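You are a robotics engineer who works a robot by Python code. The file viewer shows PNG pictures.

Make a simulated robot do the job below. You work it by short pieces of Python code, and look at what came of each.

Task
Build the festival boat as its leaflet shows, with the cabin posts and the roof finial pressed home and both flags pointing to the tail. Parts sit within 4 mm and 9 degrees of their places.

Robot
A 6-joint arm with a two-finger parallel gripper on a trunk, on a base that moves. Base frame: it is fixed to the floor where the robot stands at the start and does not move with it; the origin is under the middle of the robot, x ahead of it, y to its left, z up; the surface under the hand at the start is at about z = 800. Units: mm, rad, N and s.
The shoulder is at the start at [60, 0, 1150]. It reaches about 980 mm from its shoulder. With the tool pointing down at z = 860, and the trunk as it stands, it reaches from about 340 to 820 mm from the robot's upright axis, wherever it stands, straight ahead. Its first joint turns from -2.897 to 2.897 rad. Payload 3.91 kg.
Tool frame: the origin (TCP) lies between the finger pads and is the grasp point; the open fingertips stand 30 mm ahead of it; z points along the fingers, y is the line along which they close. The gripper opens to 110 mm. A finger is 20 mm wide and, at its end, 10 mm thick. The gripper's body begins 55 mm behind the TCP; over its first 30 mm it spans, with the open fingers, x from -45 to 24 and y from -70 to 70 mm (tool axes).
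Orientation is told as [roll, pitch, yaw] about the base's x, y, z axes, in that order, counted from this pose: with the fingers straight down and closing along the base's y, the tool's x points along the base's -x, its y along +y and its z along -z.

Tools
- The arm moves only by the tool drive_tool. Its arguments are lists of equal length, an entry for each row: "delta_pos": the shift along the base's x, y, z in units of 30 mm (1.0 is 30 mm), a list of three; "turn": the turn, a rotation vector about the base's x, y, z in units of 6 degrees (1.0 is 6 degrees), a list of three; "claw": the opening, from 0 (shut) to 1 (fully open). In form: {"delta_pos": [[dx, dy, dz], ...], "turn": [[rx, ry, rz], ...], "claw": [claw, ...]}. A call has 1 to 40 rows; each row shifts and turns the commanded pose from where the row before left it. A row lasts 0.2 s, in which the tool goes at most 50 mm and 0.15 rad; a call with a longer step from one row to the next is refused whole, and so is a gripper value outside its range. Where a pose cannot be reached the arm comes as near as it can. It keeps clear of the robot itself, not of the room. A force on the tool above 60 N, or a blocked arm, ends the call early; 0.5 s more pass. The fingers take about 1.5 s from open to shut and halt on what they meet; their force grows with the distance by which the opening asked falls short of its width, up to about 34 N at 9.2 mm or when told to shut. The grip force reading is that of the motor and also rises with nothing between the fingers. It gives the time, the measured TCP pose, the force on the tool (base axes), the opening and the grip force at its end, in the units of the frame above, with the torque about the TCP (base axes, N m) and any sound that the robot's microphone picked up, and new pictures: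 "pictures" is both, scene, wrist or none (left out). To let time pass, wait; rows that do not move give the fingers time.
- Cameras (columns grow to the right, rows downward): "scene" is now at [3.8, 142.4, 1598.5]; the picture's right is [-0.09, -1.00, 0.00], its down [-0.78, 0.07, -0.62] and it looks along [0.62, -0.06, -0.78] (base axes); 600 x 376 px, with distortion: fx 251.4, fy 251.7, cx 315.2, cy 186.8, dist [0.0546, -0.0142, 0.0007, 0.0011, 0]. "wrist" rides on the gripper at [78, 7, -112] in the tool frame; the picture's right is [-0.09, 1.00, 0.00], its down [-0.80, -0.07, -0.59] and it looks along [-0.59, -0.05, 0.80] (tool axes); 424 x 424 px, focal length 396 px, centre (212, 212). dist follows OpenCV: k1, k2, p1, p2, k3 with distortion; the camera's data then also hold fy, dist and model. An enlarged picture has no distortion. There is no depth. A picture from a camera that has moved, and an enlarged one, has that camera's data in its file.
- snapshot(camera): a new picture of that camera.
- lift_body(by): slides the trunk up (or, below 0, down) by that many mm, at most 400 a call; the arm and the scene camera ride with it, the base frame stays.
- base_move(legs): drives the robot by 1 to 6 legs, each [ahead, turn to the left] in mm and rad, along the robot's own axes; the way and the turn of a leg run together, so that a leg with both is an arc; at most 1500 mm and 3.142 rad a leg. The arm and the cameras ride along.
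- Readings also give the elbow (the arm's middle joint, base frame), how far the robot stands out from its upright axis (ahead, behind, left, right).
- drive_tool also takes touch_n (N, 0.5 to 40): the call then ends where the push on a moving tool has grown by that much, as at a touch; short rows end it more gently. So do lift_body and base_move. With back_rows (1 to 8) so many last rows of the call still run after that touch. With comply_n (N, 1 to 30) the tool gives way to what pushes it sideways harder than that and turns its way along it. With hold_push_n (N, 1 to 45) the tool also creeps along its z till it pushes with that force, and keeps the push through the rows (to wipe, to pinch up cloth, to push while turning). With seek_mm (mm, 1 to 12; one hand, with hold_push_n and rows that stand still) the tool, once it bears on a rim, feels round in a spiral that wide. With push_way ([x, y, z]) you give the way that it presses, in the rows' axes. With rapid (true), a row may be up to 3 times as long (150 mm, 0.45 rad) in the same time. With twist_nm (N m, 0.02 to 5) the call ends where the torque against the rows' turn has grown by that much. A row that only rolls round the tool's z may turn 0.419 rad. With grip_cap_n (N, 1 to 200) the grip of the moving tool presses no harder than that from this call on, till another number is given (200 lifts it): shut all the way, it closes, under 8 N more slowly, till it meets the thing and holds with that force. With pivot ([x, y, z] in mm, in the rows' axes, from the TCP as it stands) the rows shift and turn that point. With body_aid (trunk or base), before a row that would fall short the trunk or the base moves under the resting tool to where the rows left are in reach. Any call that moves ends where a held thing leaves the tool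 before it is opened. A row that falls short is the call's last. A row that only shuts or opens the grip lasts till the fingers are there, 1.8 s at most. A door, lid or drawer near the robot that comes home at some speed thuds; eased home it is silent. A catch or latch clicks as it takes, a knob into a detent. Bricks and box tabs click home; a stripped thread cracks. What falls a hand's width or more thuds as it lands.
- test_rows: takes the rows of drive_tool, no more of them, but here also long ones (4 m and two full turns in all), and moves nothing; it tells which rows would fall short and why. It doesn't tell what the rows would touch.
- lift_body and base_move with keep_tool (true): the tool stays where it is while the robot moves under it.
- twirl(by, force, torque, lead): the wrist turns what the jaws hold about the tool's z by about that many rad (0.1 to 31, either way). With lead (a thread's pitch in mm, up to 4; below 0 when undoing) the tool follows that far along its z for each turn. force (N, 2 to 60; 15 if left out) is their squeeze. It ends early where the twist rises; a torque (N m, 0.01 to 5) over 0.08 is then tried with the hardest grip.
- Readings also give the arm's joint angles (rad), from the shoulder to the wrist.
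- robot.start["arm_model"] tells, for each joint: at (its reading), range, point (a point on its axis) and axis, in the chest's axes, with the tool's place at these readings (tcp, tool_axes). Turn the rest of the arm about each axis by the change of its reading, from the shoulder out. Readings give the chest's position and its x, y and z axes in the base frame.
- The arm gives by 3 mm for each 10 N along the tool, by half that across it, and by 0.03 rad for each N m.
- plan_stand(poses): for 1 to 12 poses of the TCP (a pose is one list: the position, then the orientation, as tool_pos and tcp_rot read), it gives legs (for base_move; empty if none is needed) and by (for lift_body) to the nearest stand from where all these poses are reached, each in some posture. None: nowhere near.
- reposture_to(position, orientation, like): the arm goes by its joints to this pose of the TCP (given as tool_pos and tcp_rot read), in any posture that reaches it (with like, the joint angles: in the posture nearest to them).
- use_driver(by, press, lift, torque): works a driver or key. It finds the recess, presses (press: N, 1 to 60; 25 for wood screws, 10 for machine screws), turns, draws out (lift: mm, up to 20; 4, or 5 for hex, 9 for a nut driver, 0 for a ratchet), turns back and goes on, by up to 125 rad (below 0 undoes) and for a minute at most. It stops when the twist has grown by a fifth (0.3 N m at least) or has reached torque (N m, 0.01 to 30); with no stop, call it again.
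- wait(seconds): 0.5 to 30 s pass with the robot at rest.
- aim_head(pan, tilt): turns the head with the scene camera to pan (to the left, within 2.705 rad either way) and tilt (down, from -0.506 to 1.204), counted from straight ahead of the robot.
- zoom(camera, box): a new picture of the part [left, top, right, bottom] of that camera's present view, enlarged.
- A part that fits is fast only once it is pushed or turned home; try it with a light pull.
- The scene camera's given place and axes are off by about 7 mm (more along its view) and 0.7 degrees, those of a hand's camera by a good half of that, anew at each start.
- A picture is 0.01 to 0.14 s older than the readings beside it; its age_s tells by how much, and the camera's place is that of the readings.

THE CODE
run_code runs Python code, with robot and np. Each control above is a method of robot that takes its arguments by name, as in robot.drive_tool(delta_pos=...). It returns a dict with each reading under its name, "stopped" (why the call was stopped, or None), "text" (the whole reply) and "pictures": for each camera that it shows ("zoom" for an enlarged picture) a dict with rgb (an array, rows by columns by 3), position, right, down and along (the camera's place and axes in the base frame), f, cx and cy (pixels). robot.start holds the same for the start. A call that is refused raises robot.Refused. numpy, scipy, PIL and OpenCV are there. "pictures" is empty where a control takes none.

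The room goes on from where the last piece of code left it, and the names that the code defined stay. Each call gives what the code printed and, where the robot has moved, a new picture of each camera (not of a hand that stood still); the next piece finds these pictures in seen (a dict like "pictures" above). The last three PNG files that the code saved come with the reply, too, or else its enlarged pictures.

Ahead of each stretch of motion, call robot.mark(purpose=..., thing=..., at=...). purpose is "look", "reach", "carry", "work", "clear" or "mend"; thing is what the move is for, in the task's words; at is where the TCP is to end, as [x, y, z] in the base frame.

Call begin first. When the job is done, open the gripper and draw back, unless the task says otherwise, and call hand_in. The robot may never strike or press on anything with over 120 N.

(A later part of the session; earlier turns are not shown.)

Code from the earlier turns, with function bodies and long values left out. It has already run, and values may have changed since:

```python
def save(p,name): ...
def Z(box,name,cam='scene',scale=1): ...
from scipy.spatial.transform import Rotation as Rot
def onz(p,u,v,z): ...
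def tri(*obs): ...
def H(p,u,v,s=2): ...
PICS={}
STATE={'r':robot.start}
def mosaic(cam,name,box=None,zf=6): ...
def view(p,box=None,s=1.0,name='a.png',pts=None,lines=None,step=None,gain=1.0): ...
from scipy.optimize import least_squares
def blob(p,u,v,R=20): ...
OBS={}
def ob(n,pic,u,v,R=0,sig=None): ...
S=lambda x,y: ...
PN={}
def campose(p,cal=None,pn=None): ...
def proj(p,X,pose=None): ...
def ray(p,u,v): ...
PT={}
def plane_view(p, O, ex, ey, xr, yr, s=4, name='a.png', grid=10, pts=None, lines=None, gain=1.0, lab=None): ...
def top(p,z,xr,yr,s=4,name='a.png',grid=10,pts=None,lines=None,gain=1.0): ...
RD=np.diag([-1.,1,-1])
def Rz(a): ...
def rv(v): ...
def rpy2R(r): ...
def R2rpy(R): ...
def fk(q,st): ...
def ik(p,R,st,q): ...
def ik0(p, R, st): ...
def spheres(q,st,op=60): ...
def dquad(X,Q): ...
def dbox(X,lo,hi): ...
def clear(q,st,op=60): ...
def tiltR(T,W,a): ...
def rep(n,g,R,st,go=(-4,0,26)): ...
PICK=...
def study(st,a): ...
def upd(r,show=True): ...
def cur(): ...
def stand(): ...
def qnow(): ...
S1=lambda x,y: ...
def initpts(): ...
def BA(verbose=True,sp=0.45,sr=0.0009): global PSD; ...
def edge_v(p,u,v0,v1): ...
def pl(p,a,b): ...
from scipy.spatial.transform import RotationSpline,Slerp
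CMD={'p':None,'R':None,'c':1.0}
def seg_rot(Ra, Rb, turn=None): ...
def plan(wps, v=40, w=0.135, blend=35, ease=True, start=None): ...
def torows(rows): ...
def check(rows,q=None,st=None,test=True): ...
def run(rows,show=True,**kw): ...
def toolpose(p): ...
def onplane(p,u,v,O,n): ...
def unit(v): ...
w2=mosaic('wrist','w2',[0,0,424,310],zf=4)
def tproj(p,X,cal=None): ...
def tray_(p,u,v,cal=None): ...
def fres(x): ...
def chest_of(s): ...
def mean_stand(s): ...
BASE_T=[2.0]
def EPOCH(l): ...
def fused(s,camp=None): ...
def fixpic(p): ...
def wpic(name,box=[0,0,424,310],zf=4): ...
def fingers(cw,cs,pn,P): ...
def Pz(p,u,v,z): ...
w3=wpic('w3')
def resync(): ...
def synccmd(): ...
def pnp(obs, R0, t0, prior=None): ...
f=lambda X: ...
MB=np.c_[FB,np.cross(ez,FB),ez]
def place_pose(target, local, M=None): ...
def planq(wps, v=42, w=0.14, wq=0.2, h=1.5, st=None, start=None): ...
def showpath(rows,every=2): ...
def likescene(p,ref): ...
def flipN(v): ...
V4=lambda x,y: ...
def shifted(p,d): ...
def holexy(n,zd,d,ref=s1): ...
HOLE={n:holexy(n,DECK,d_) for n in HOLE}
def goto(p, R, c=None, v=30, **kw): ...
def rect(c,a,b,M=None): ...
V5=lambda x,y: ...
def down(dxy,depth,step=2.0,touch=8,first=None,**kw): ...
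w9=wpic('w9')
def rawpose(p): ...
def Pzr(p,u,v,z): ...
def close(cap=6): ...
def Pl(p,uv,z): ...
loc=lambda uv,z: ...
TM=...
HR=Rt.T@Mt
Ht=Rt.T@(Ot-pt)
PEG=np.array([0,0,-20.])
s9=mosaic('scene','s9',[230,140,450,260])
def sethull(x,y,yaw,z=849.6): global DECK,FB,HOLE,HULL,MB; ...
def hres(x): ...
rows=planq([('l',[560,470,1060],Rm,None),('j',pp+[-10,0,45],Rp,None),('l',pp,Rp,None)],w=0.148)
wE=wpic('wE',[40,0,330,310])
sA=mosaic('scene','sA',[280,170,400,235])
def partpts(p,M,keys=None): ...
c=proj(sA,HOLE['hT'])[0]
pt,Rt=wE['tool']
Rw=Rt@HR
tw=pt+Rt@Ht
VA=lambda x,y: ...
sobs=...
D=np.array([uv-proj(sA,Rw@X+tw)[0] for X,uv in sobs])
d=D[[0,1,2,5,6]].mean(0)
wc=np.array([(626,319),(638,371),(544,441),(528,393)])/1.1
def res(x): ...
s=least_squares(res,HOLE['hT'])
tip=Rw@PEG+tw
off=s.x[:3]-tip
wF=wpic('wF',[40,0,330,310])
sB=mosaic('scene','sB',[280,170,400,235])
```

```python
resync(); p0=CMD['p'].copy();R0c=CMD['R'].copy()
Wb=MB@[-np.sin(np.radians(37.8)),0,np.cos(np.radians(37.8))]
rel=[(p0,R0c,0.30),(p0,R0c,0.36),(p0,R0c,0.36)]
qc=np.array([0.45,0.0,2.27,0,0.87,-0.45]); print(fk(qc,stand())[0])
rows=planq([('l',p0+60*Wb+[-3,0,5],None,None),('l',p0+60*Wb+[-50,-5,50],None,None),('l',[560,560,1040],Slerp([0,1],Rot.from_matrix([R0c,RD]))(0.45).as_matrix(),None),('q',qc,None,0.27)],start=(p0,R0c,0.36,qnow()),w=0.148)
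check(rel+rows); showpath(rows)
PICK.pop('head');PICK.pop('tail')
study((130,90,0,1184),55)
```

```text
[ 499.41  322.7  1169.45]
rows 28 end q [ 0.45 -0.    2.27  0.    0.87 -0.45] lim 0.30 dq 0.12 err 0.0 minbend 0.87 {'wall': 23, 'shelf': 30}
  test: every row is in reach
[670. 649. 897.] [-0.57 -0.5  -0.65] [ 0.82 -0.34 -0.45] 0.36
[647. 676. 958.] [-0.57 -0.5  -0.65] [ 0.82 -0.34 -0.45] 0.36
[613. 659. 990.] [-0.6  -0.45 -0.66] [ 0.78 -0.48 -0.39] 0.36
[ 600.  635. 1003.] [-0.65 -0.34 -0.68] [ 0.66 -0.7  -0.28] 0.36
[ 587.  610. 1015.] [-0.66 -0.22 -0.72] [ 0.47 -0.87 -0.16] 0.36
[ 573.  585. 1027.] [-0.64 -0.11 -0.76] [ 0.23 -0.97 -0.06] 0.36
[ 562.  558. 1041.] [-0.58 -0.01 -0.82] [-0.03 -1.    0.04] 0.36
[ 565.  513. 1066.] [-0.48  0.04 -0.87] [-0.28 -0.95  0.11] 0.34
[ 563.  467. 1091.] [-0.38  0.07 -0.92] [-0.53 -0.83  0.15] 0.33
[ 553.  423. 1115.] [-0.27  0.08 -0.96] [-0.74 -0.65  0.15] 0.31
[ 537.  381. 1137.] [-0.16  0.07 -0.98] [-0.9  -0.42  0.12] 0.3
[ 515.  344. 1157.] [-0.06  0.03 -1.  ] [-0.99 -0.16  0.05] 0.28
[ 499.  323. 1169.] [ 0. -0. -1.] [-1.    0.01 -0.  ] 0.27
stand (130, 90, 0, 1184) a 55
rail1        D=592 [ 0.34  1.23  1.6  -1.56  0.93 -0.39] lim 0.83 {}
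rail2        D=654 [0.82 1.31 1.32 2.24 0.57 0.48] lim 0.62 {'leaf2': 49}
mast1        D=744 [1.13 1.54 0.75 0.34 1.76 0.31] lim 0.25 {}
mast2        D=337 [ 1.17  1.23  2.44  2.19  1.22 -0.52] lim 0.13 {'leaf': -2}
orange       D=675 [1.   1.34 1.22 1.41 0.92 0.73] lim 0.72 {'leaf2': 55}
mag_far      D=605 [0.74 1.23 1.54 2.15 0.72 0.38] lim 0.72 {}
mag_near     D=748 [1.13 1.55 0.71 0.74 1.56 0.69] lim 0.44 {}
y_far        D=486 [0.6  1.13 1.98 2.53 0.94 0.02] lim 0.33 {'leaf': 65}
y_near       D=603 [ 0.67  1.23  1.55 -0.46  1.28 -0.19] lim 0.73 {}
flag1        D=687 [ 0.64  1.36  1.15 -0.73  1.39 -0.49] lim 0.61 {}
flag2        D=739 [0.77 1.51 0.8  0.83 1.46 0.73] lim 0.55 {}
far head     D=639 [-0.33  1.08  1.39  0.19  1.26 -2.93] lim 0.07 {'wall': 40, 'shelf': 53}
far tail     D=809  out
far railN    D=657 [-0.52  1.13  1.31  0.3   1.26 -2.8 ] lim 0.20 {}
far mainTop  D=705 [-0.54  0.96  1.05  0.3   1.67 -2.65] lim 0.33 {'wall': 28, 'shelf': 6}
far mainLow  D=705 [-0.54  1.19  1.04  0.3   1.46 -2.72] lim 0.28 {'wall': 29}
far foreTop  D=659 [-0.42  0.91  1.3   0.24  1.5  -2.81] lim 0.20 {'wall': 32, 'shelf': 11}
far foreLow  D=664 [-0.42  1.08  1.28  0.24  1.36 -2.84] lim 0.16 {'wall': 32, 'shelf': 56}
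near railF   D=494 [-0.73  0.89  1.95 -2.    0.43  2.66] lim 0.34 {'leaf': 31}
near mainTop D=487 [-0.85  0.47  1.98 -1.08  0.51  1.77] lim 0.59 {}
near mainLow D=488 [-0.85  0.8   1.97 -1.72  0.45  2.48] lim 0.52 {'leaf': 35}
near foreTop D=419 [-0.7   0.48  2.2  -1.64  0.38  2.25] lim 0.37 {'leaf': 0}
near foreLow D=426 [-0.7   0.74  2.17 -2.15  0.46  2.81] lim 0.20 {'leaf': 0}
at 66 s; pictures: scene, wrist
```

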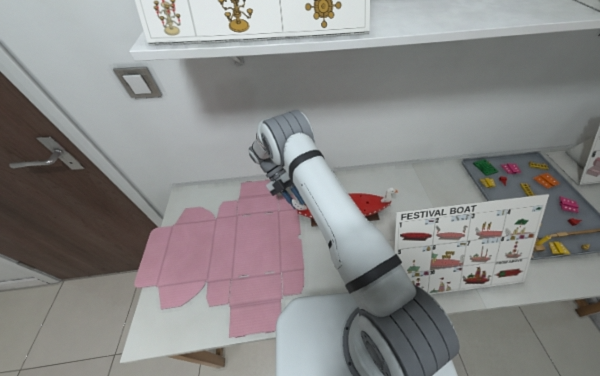

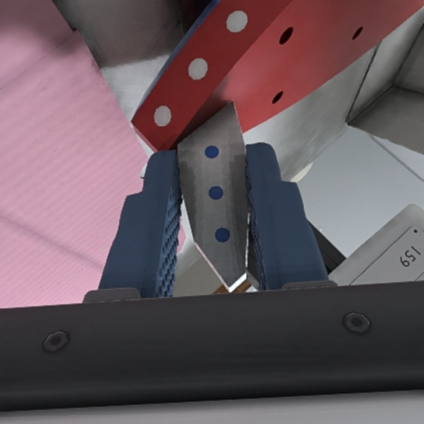

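```python
robot.mark(purpose='clear',thing='tail',at=rows[-1][0].tolist())
r=run(rel+rows)
sC=mosaic('scene','sC',[280,170,420,235]); likescene(sC,s9); view(sC,None,2,'a.png')
robot.mark(purpose='reach',thing='cabin post',at=[584,-158,880])
BASE_T.append(STATE['r']['time_s']+0.1)
r=upd(robot.base_move(legs=[[-322,1.577],[-322,-1.571]])); print(r['robot x, y, heading'],stand())
```

```text
t=72.3 stop: None | p [ 499.2  322.9 1169.8] rpy [-0.002, -0.001, -0.002] F [-1.0, -0.7, -0.4] M [0.0, -0.02, -0.01] open 30.7 gf 0.1
    joints allow a turn about the tool's z of: [3.316, -2.443]
   err p [-0.21  0.2   0.35] rot mrad [-1.12  0.69  4.1 ] q [ 0.45  0.    2.27 -0.    0.87 -0.46]
t=80.9 stop: None | p [  90.8  -83.4 1169.6] rpy [-0.003, -0.004, 0.02] F [0.0, 0.0, -0.8] M [0.0, -0.02, 0.0] open 30.7 gf 0.2
    cut short: leg 1, 2
[-278.9, 61.7, 0.018] (-282.4, 63.0, np.float64(0.015800265189834007), 1183.0)
at 81 s; pictures: scene, wrist, a.png
```

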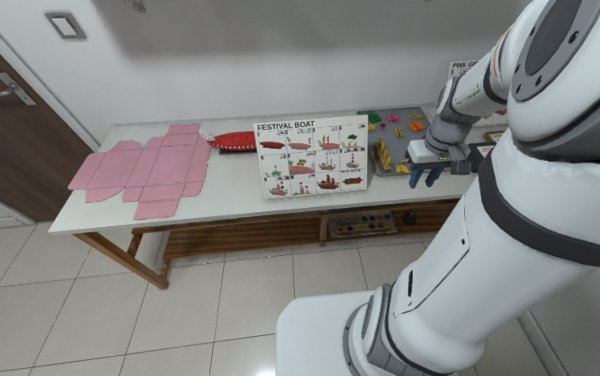

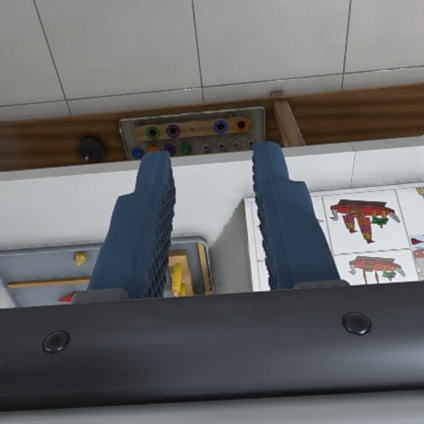

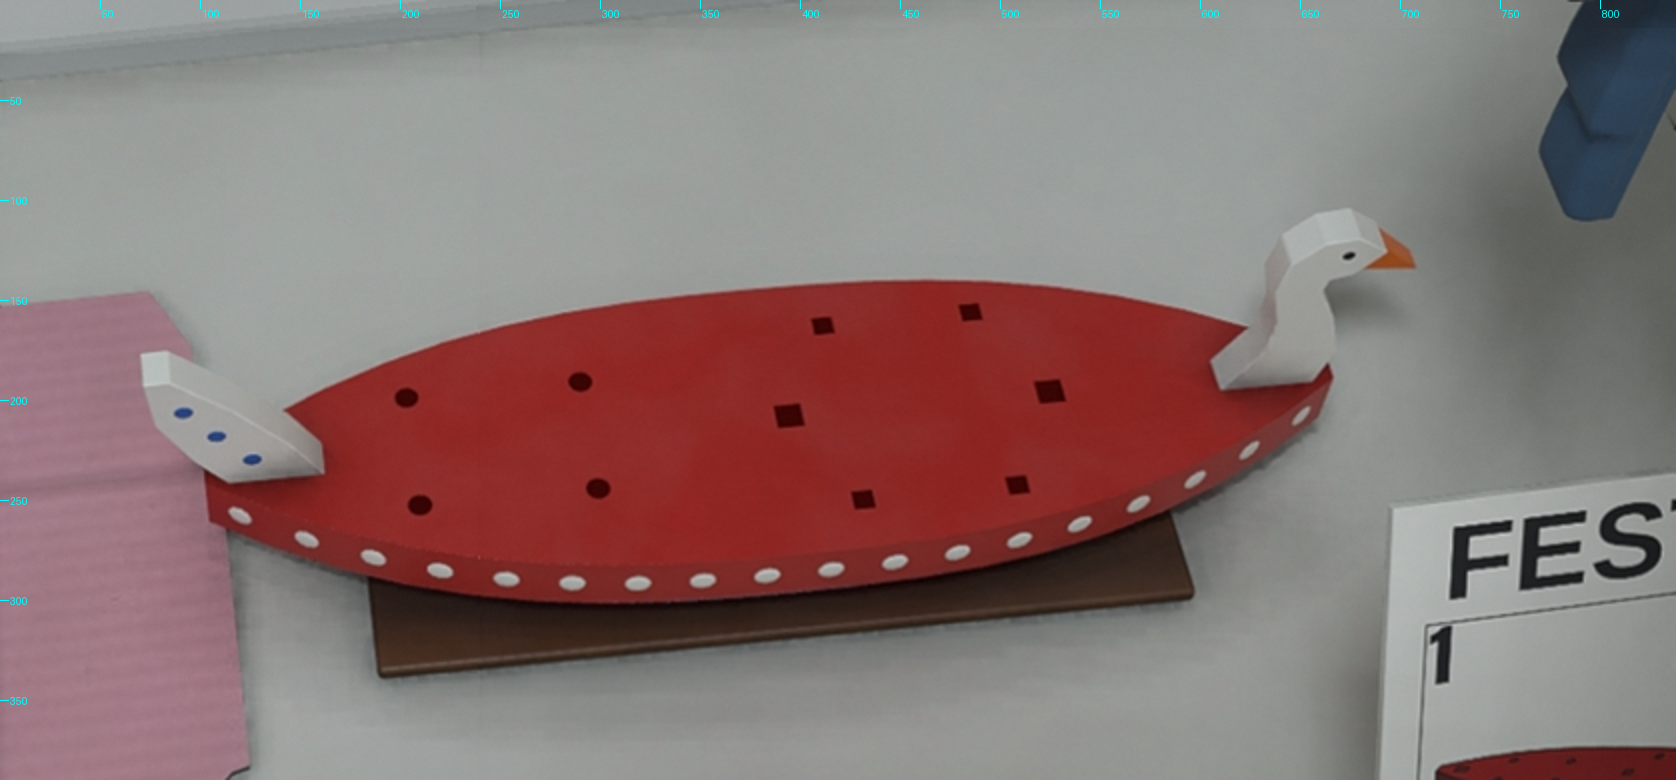

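```python
BASE_T.append(STATE['r']['time_s']+0.1)
r=upd(robot.base_move(legs=[[396,-0.005]])); print(r['robot x, y, heading'],stand())
sD=mosaic('scene','sD',[170,140,480,290]); wG=wpic('wG')
nm=[n for n in PT if PT[n][1]<-100 and PT[n][0]<900]
view(wG,None,1,'a.png',pts=proj(wG,np.array([PT[n] for n in nm])))
view(sD,None,1,'b.png',pts=proj(sD,np.array(list(HOLE.values()))))
```

```text
t=84.1 stop: None | p [ 486.3  -75.3 1168.9] rpy [-0.002, -0.003, 0.023] F [-0.5, -0.2, -0.4] M [0.01, -0.02, -0.01] open 30.7 gf 0.0
[113.8, 69.5, 0.015] (112.5, 70.5, np.float64(0.017200023814897505), 1183.8)
at 84 s; pictures: scene, wrist, a.png, b.png
```

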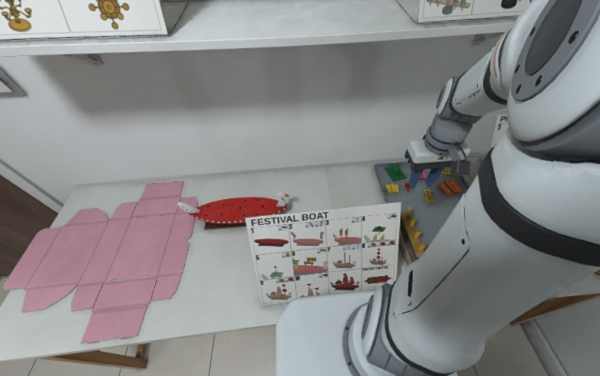

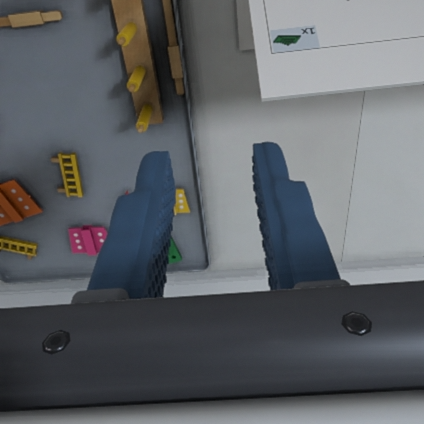

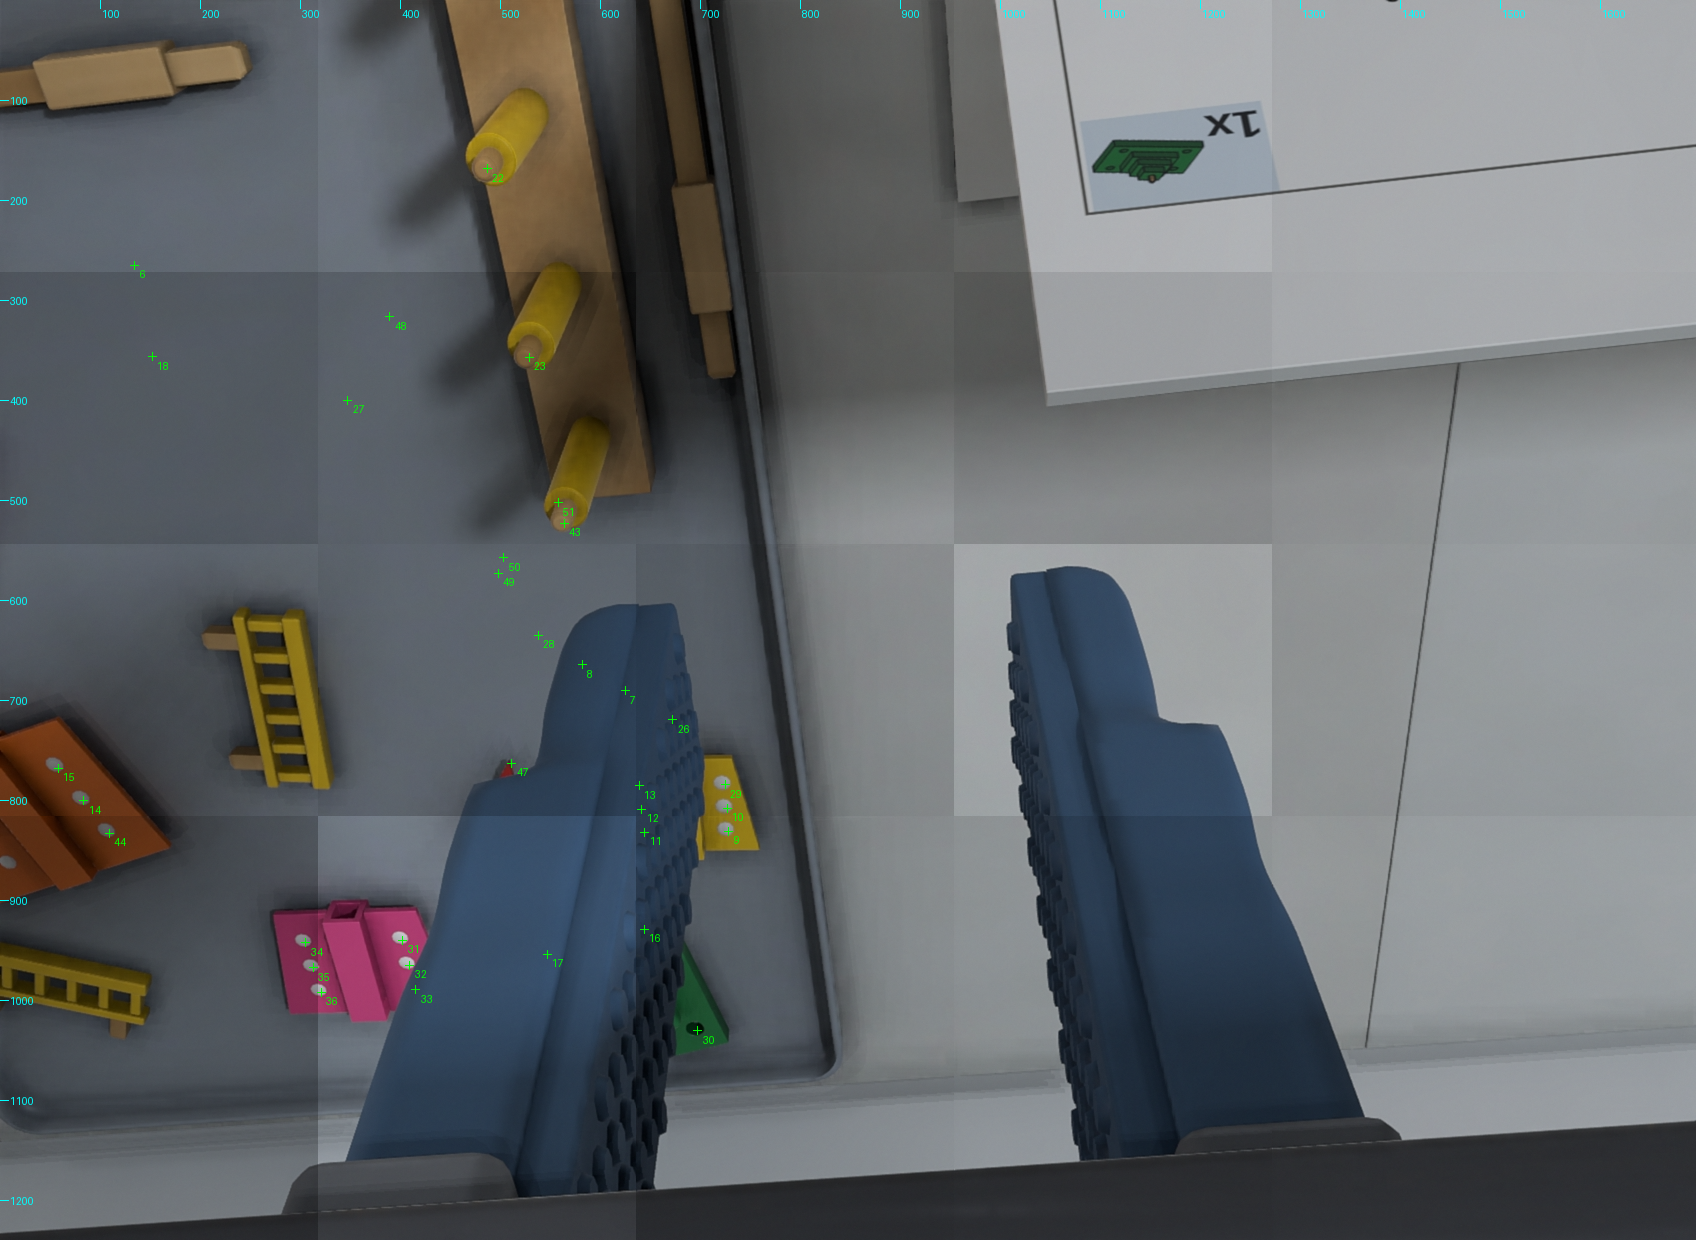

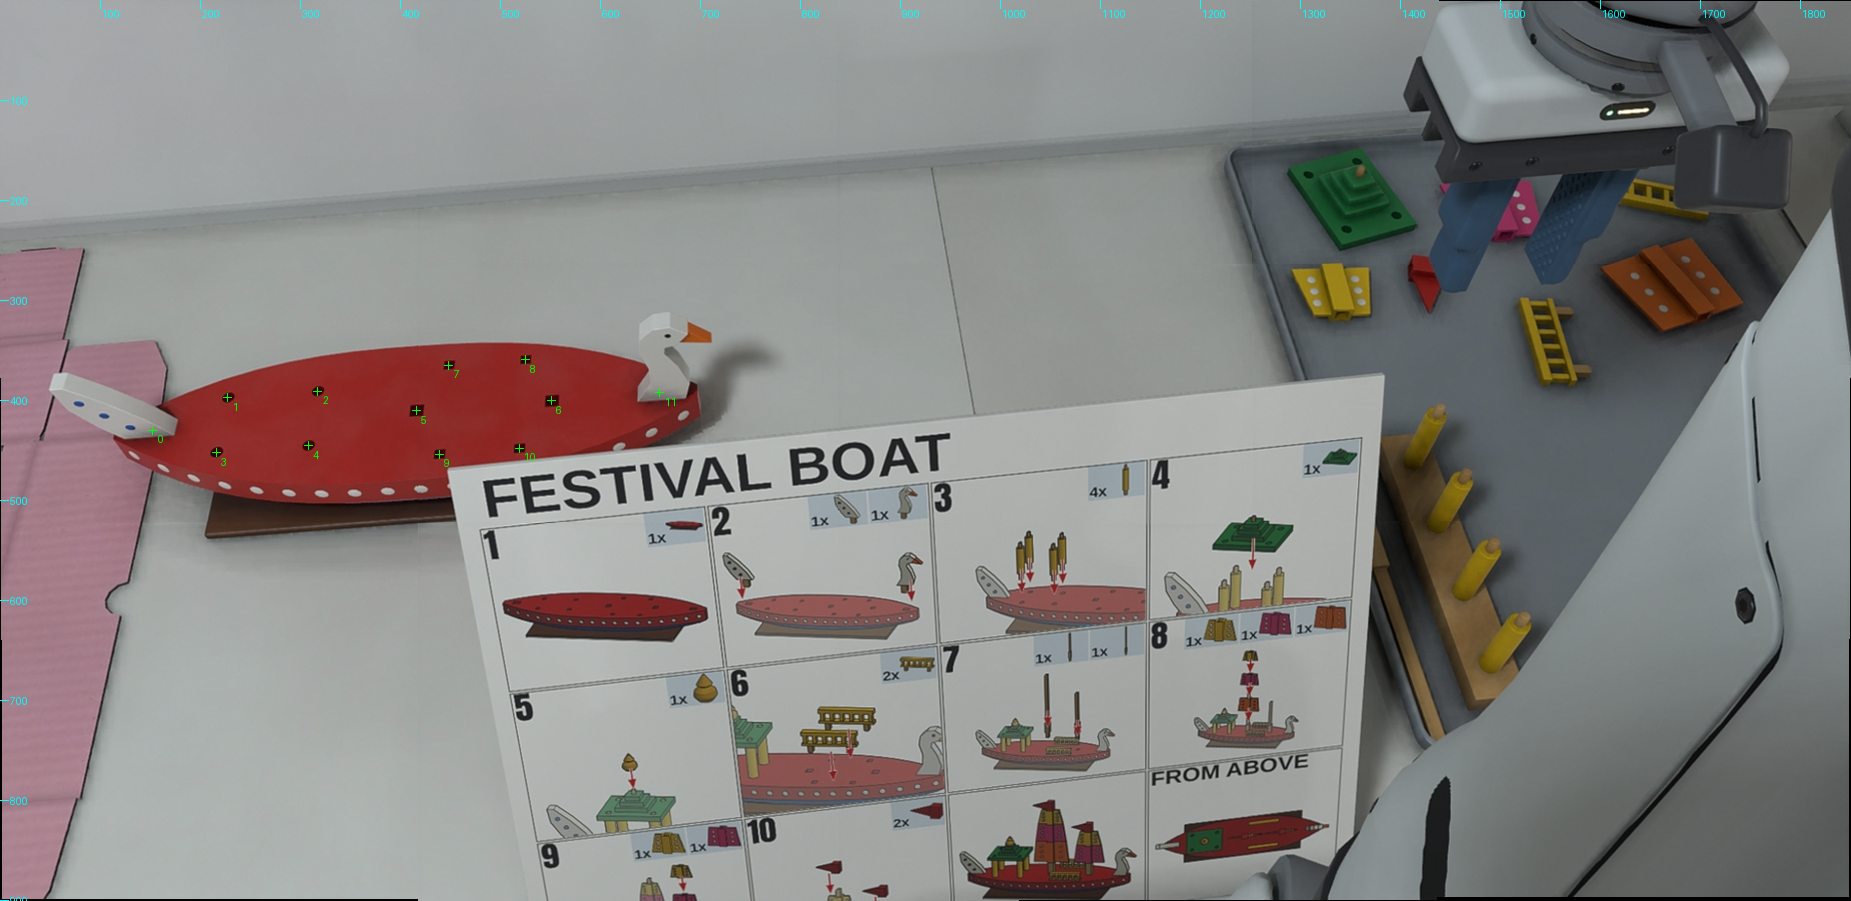

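```python
def auto(pic,names,R,sig=0.5,tol=8):
    p=PICS[pic]
    for n in names:
        uv=proj(p,PT[n])[0]
        try: b=np.array(blob(p,*uv,R=R))
        except Exception as e: print('skip',n); continue
        if np.linalg.norm(b-uv)<tol: OBS.setdefault(n,{})[pic]=(b[0],b[1],sig)
        else: print('miss',n,b-uv)
auto('sD',['hp1','hp2','hp3','hp4','hM','hF','hr1','hr2'],15); auto('sD',['yf1','yf2','yf3','yf4','yf5','yf6','o0','o1','o2','o3','rh1','rh2','rh3']+['hd%d'%i for i in range(9)],8)
auto('wG',['yf1','yf2','yf3','mf1','mf2','mf4','mf5','mf6','o0','o1','o2'],14)
ob('seamB','wG',1366,1046); ob('leafc','wG',1087,213); ob('leafc','sD',1361,438); ob('seamB','sD',932,168)
BA(1,sp=0.9,sr=0.0015)
sh=tri((w2,662,453),(w9,1598,120)); print('shoulder',sh, 'dia',148/w9['f']*((sh[0]-campose(w9)[0])@campose(w9)[1][:,2]))
for n in ('post1','post2','post3','post4','racke'): print(n,PT[n])
print(Pz(w9,1428,458,819.7),Pz(w3,558,147,819.7),Pz(w3,300,390,819.7))
```

```text
wrist [-0.95 -3.19  5.27  5.68  3.42  3.77] +- [0.26 0.24 0.45 1.21 1.3  1.38]
scene [ 2.73  1.54 -1.67 -2.05 -6.59  3.27] +- [1.34 1.27 1.19 1.36 1.47 1.47]
wD 5 rms 0.08 [-0.02  0.09  0.02  0.14  0.04 -0.06] []
wG 13 rms 0.16 [-0.02  0.51  0.31  0.28 -0.86  0.66] []
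shoulder (array([ 584.2 , -158.58,  871.09]), [0.02, 0.02]) dia 12.435317585216895
post1 [ 449.01 -161.99  880.34]
post2 [ 493.79 -160.73  880.6 ]
post3 [ 538.96 -159.55  879.88]
post4 [ 583.87 -158.53  880.34]
racke [ 604.44 -172.9   819.  ]
[ 584.37 -158.77  819.7 ] [ 584.27 -158.23  819.7 ] [ 539.28 -160.01  819.7 ]
at 84 s; pictures: none, as the robot has not moved
```

```python
resync()
POST=[np.array([x,y,819.5]) for x,y in [(584.2,-158.5),(539.2,-159.7),(494.2,-160.9),(449.2,-162.1)]]
Rpost=Rz(HULL[2])@RD
pg=POST[0]+[0,0,48.5]
rows=planq([('l',[570,-158,1090],Rpost,0.26),('l',pg+[0,0,70],None,None),('l',pg,None,None)],h=1.5); check(rows); showpath(rows,1)
```

```text
rows 11 end q [ 0.53  0.86  1.99  0.    0.3  -0.52] lim 0.31 dq 0.10 err 0.0 minbend 0.30 {'leaf': 77}
  test: every row is in reach
[ 494.  -83. 1162.] [ 0. -0. -1.] [-1.   -0.02 -0.  ] 0.27
[ 513. -102. 1143.] [ 0. -0. -1.] [-1.   -0.02 -0.  ] 0.27
[ 536. -125. 1122.] [ 0. -0. -1.] [-1.   -0.01 -0.  ] 0.26
[ 559. -147. 1099.] [ 0. -0. -1.] [-1.   -0.01 -0.  ] 0.26
[ 571. -157. 1069.] [ 0. -0. -1.] [-1.   -0.01 -0.  ] 0.26
[ 576. -158. 1030.] [-0.  0. -1.] [-1.   -0.01  0.  ] 0.26
[ 579. -158.  992.] [-0.  0. -1.] [-1.   -0.01  0.  ] 0.26
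[ 583. -158.  953.] [-0.  0. -1.] [-1.   -0.01  0.  ] 0.26
[ 584. -158.  914.] [-0.  0. -1.] [-1.   -0.01  0.  ] 0.26
[ 584. -158.  881.] [-0.  0. -1.] [-1.   -0.01  0.  ] 0.26
[ 584. -158.  868.] [-0.  0. -1.] [-1.   -0.01  0.  ] 0.26
at 84 s; pictures: scene, wrist
```

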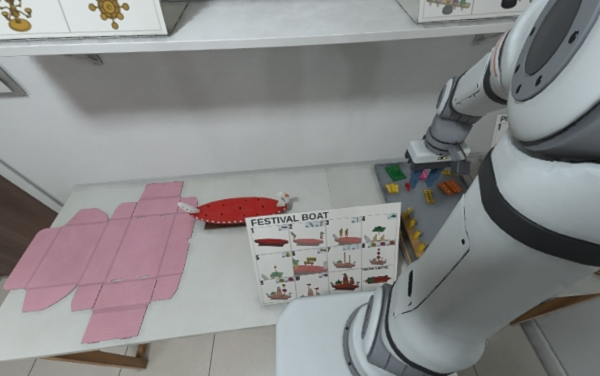

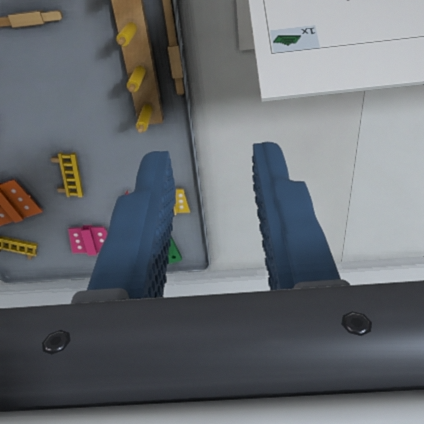

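```python
robot.mark(purpose='reach',thing='cabin post',at=pg.tolist())
r=run(rows)
wH=wpic('wH'); 
def circ(c,r,M=np.eye(3),n=24): a=np.linspace(0,2*np.pi,n+1); return c+np.c_[r*np.cos(a),r*np.sin(a),0*a]@M.T
def postlines(p,b,M=np.eye(3)):
    return [proj(p,circ(b+M[:,2]*z,r_,M)) for z,r_ in [(0,6),(51.5,6),(60.5,2.2)]]
view(wH,None,1,'a.png',lines=postlines(wH,POST[0])+postlines(wH,POST[1]))
for P in POST: print(ik0(P+[0,0,48.5],Rpost,stand()))
print(fused(r)[0]-pg)
```

```text
t=86.7 stop: None | p [ 585.3 -157.   868.1] rpy [-0.003, -0.002, 0.014] F [0.0, -0.9, 0.1] M [0.0, 0.02, -0.02] open 28.5 gf 0.0
    joints allow a turn about the tool's z of: [3.491, -2.443]
   err p [1.1 1.5 0.1] rot mrad [-2.98 -2.03  5.59] q [ 0.52  0.86  1.99 -0.    0.29 -0.52]
(array([ 0.53,  0.86,  1.99,  0.  ,  0.3 , -0.52]), np.float64(484.7509200708682))
(array([ 0.58,  0.83,  2.11,  0.  ,  0.21, -0.57]), np.float64(447.8155505384113))
(array([ 0.65,  0.8 ,  2.22,  0.  ,  0.13, -0.64]), np.float64(412.4887393596189))
(array([ 0.72,  0.78,  2.32,  0.  ,  0.05, -0.71]), np.float64(379.2202959929159))
[1.03 1.48 0.15]
at 87 s; pictures: scene, wrist, a.png
```

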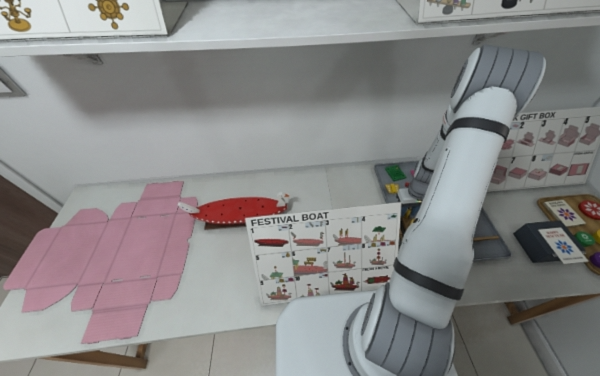

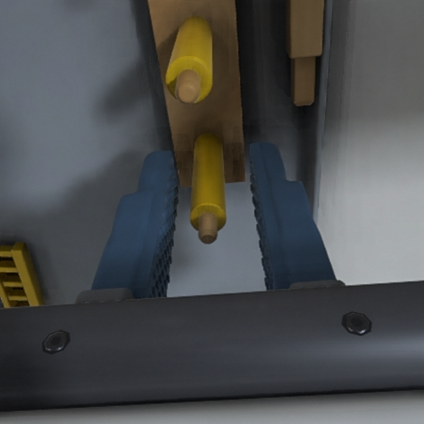

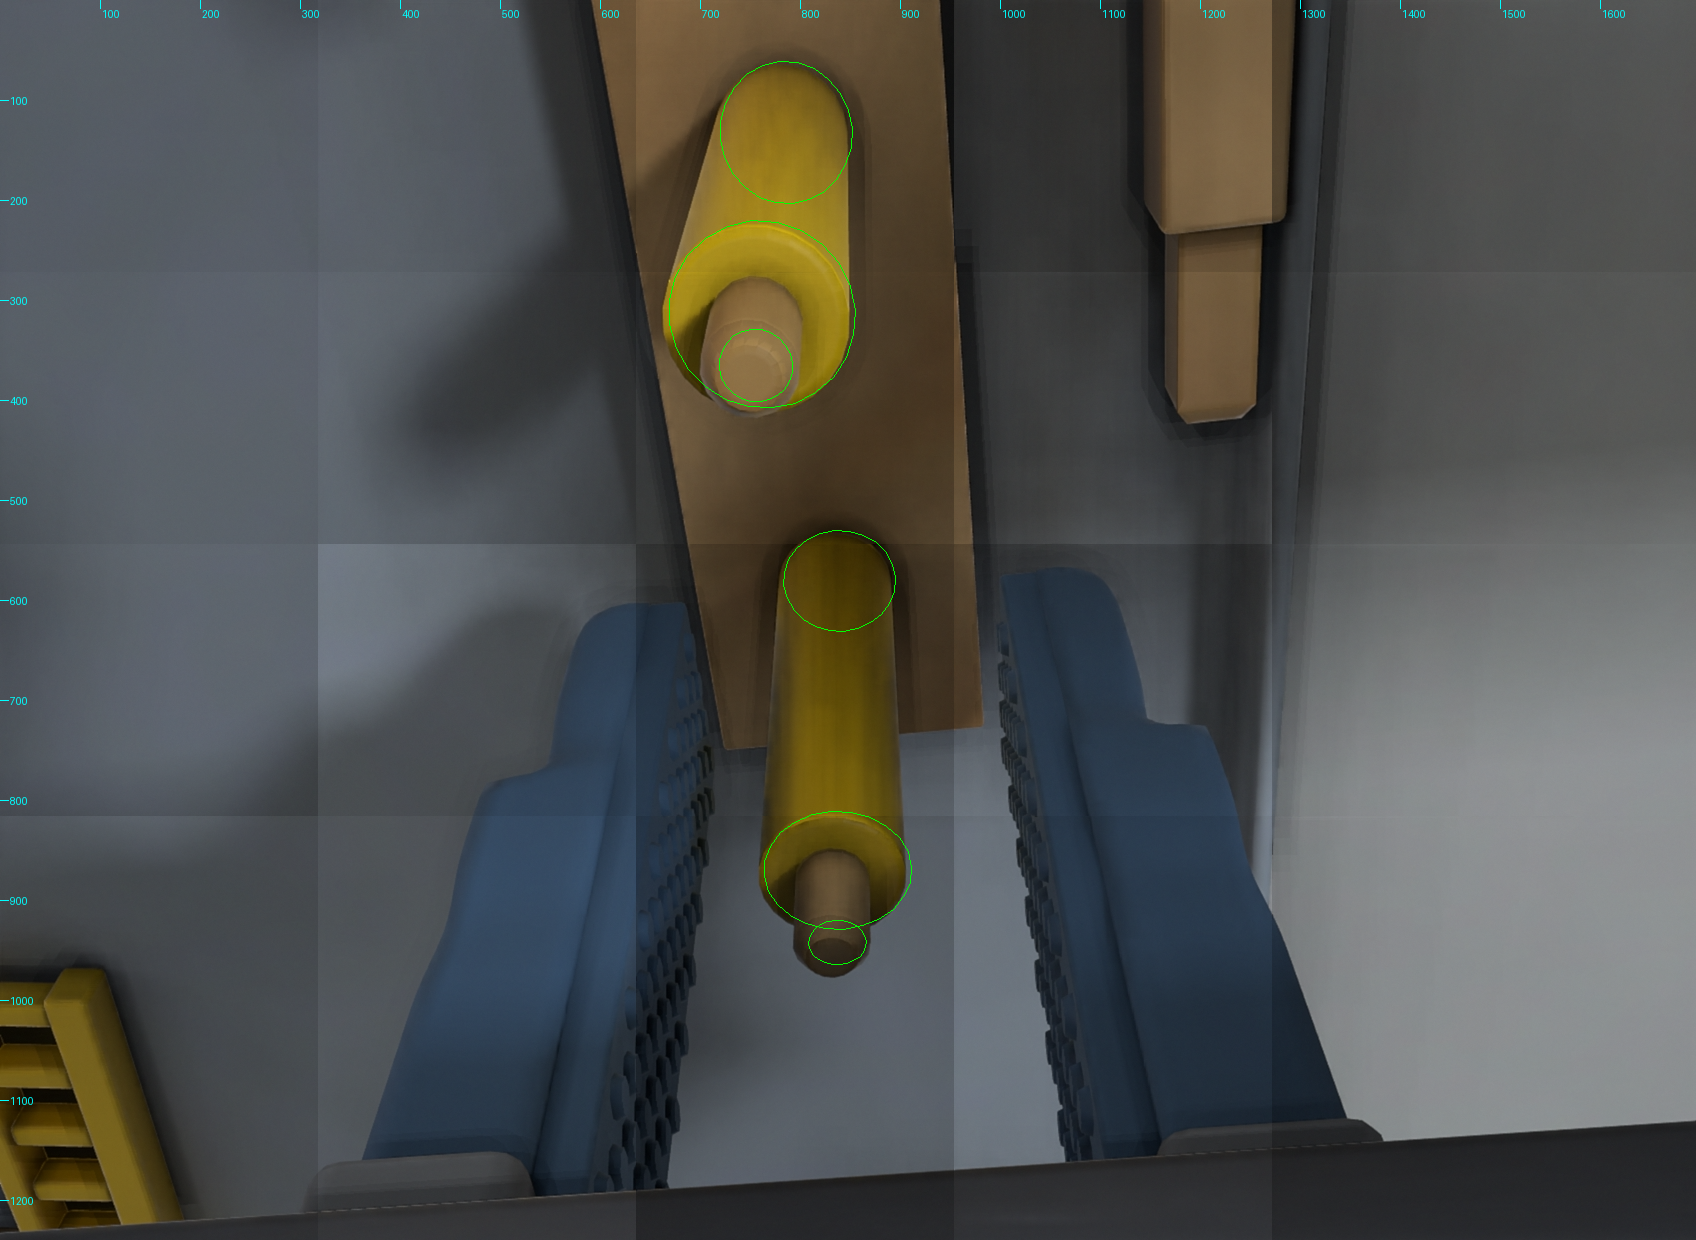

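```python
resync(); CMD['R']=fused(STATE['r'])[1]
p1=CMD['p']+[-0.7,-1.9,0]
r=run([(p1,Rpost,0.2)],show=False); r=close(cap=8)
wI=wpic('wI',[130,100,300,270])
view(wI,None,1.5,'a.png',lines=postlines(wI,POST[0]),gain=1.6)
print(fused(r)[0]-pg)
```

```text
t=89.6 stop: None | p [ 584.  -159.2  868.6] rpy [-0.001, 0.002, 0.005] F [0.0, -0.3, -0.3] M [-0.01, 0.02, 0.01] open 11.0 gf 30.9
    mean force: [0.06, -0.12, 0.01] / joints allow a turn about the tool's z of: [3.491, -2.443]
   err p [-0.53 -0.28  0.45] rot mrad [-1.01  1.99 -3.41] q [ 0.53  0.86  1.99 -0.01  0.29 -0.51]
[-0.2  -0.49  0.19]
at 90 s; pictures: scene, wrist, a.png
```

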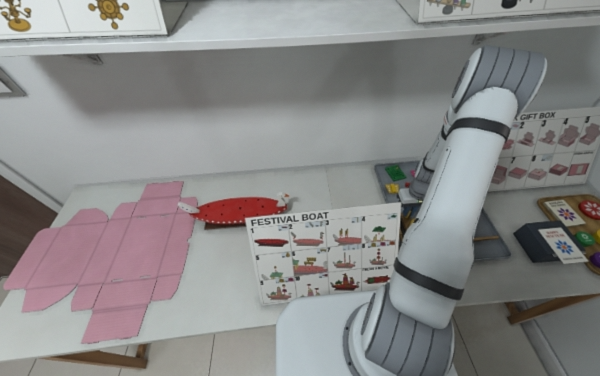

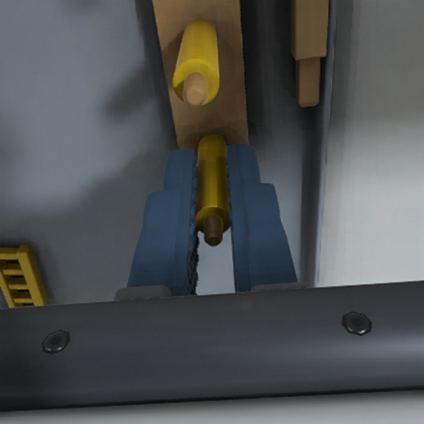

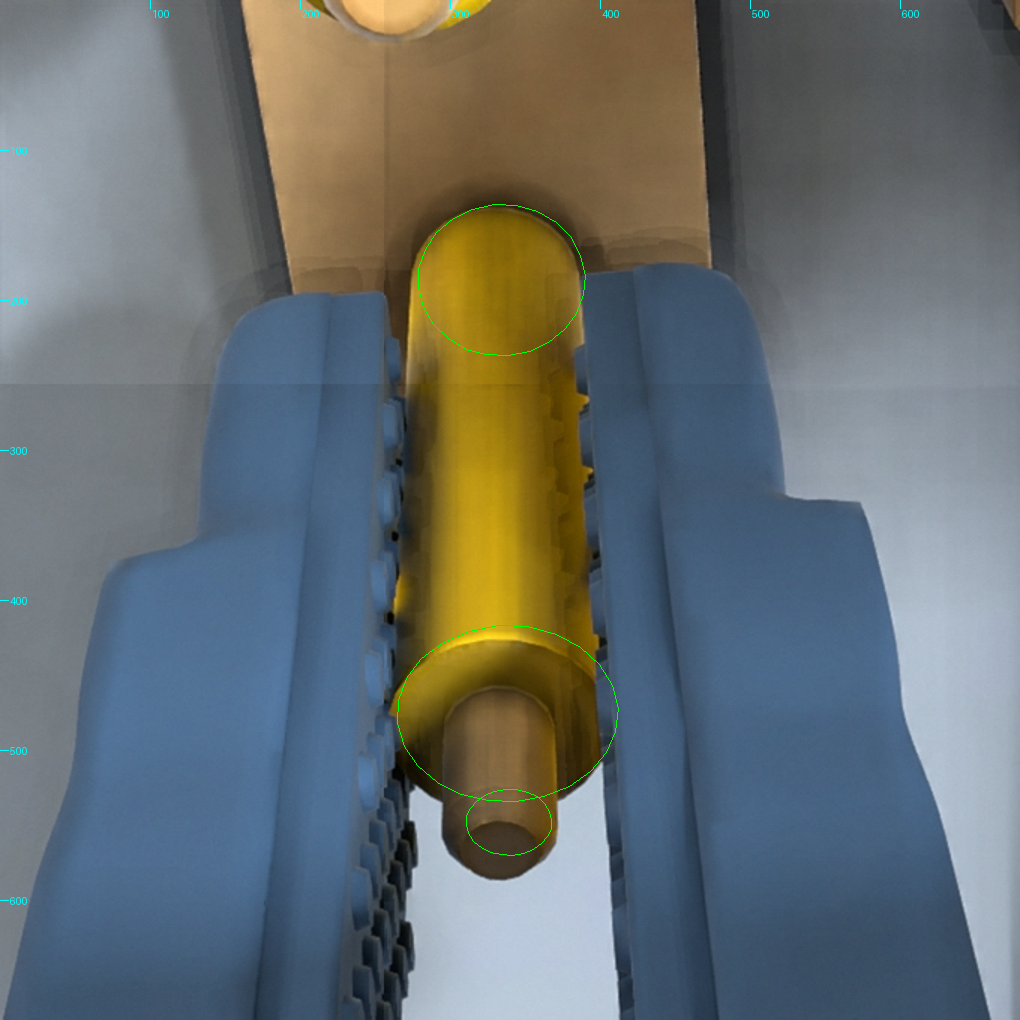

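```python
resync(); pt,Rt=wI['tool']
HR=Rt.T@Rz(HULL[2]); Ht=Rt.T@(POST[0]+[0.5,-0.3,0]-pt); print(Ht)
PEG=np.array([0,0,-14.]); MP=Rz(HULL[2])
pp,Rp=place_pose(HOLE['hp1']+[0,0,10],PEG,MP)
def carry_post(pp,Rp):
    p0=CMD['p']
    return planq([('l',p0+[0,0,70],None,None),('l',[650,-60,990],None,None),('l',[665,300,1015],Rp,None),('l',pp+[0,-25,55],None,None),('l',pp,None,None)],h=1.6,v=45)
rows=carry_post(pp,Rp); check(rows); showpath(rows)
```

```text
[-0.63  0.23 48.68]
rows 22 end q [-0.77  1.16  1.03  0.    0.96  0.78] lim 0.55 dq 0.13 err 0.0 minbend 0.32 {'leaf': 45, 'shelf': 54}
  test: every row is in reach
[ 584. -159.  882.] [-0. -0. -1.] [-1.   -0.01  0.  ] 0.0
[ 596. -140.  946.] [-0. -0. -1.] [-1.   -0.01  0.  ] 0.0
[638. -76. 981.] [-0. -0. -1.] [-1.   -0.01  0.  ] 0.0
[653.   5. 994.] [-0. -0. -1.] [-1.   -0.01  0.  ] 0.0
[ 656.   90. 1000.] [-0. -0. -1.] [-1.   -0.01  0.  ] 0.0
[ 660.  176. 1006.] [-0. -0. -1.] [-1.   -0.01  0.  ] 0.0
[ 663.  262. 1012.] [-0. -0. -1.] [-1.   -0.01  0.  ] 0.0
[ 666.  347. 1008.] [-0. -0. -1.] [-1.   -0.01  0.  ] 0.0
[668. 432. 995.] [-0. -0. -1.] [-1.   -0.01  0.  ] 0.0
[669. 517. 982.] [-0. -0. -1.] [-1.   -0.01  0.  ] 0.0
[670. 568. 935.] [-0. -0. -1.] [-1.   -0.01  0.  ] 0.0
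at 90 s; pictures: scene, wrist
```

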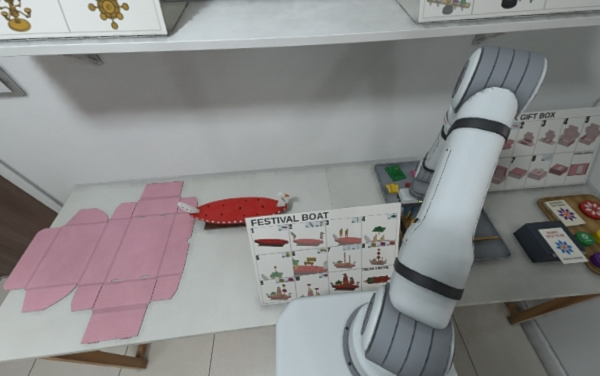

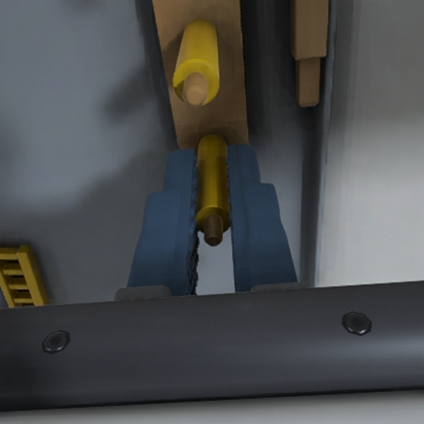

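```python
robot.mark(purpose='carry',thing='cabin post',at=(pp-[0,0,24]).tolist())
r=run(rows[:2])
wJ=wpic('wJ',[130,20,300,270]); view(wJ,None,1.2,'a.png',gain=1.4,lines=postlines(wJ,POST[1]))
```

```text
t=90.5 stop: None | p [ 585.5 -158.5  916.9] rpy [-0.001, 0.002, 0.005] F [1.1, 0.7, 0.2] M [0.01, 0.03, 0.01] open 11.0 gf 31.0
    joints allow a turn about the tool's z of: [3.491, -2.443]
   err p [ 0.38 -1.18  0.11] rot mrad [ 0.37  1.02 -0.45] q [ 0.53  0.75  2.01 -0.    0.38 -0.51]
at 90 s; pictures: scene, wrist, a.png
```

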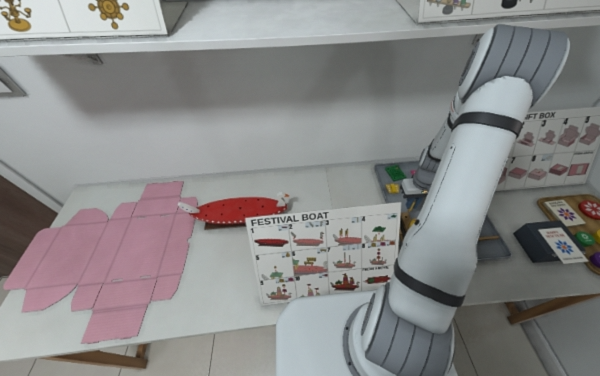

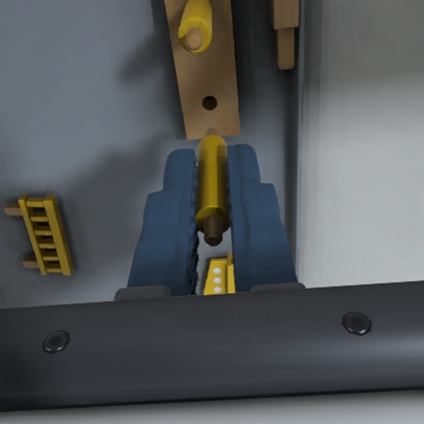

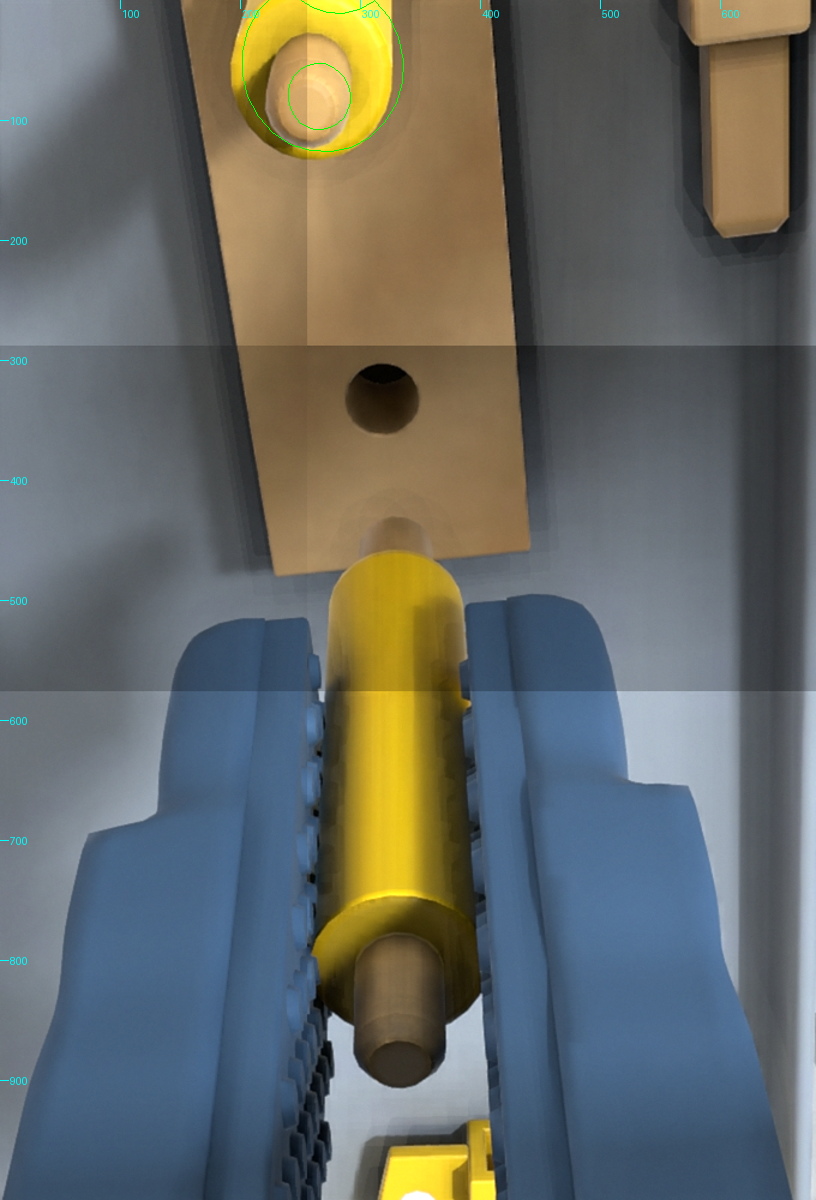

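```python
hb=blob(wJ,382/1.2,405/1.2,R=45); print(hb,Pzr(wJ,382/1.2,399/1.2,819.5),wJ['tool'][0],wI['tool'][0])
r=run(rows[2:])
wK=wpic('wK',[110,20,320,270]); sE=mosaic('scene','sE',[170,165,280,235]); likescene(sE,sD)
def postnow(p): pt,Rt=p['tool'] if 'tool' in p else fused(p['state']); return pt+Rt@Ht,Rt@HR
b,M=postnow(wK)
view(wK,None,1.2,'a.png',gain=1.2,lines=postlines(wK,b,M)+[proj(wK,circ(b-14*M[:,2],2.5,M))]+[proj(wK,circ(HOLE[n],3.6)) for n in('hp1','hp2','hp3')])
c=proj(sE,HOLE['hp1'])[0]; print(c); view(sE,[c[0]-90,c[1]-110,c[0]+110,c[1]+70],5,'b.png',step=20)
```

```text
(np.float64(318.6382471580491), np.float64(331.6173450678401)) [ 584.31 -159.45  819.5 ] [ 585.37 -158.18  916.63] [ 584.09 -159.02  868.18]
t=94.8 stop: None | p [668.6 574.  921.5] rpy [0.003, 0.002, 0.003] F [-0.4, 0.1, 0.0] M [-0.01, -0.01, -0.01] open 11.0 gf 30.7
    joints allow a turn about the tool's z of: [2.094, -3.665]
   err p [-1.26  0.12 -0.78] rot mrad [ 3.37  1.6  -2.67] q [-0.77  1.16  1.03  0.    0.96  0.78]
[227.65 247.07]
at 95 s; pictures: scene, wrist, a.png, b.png
```

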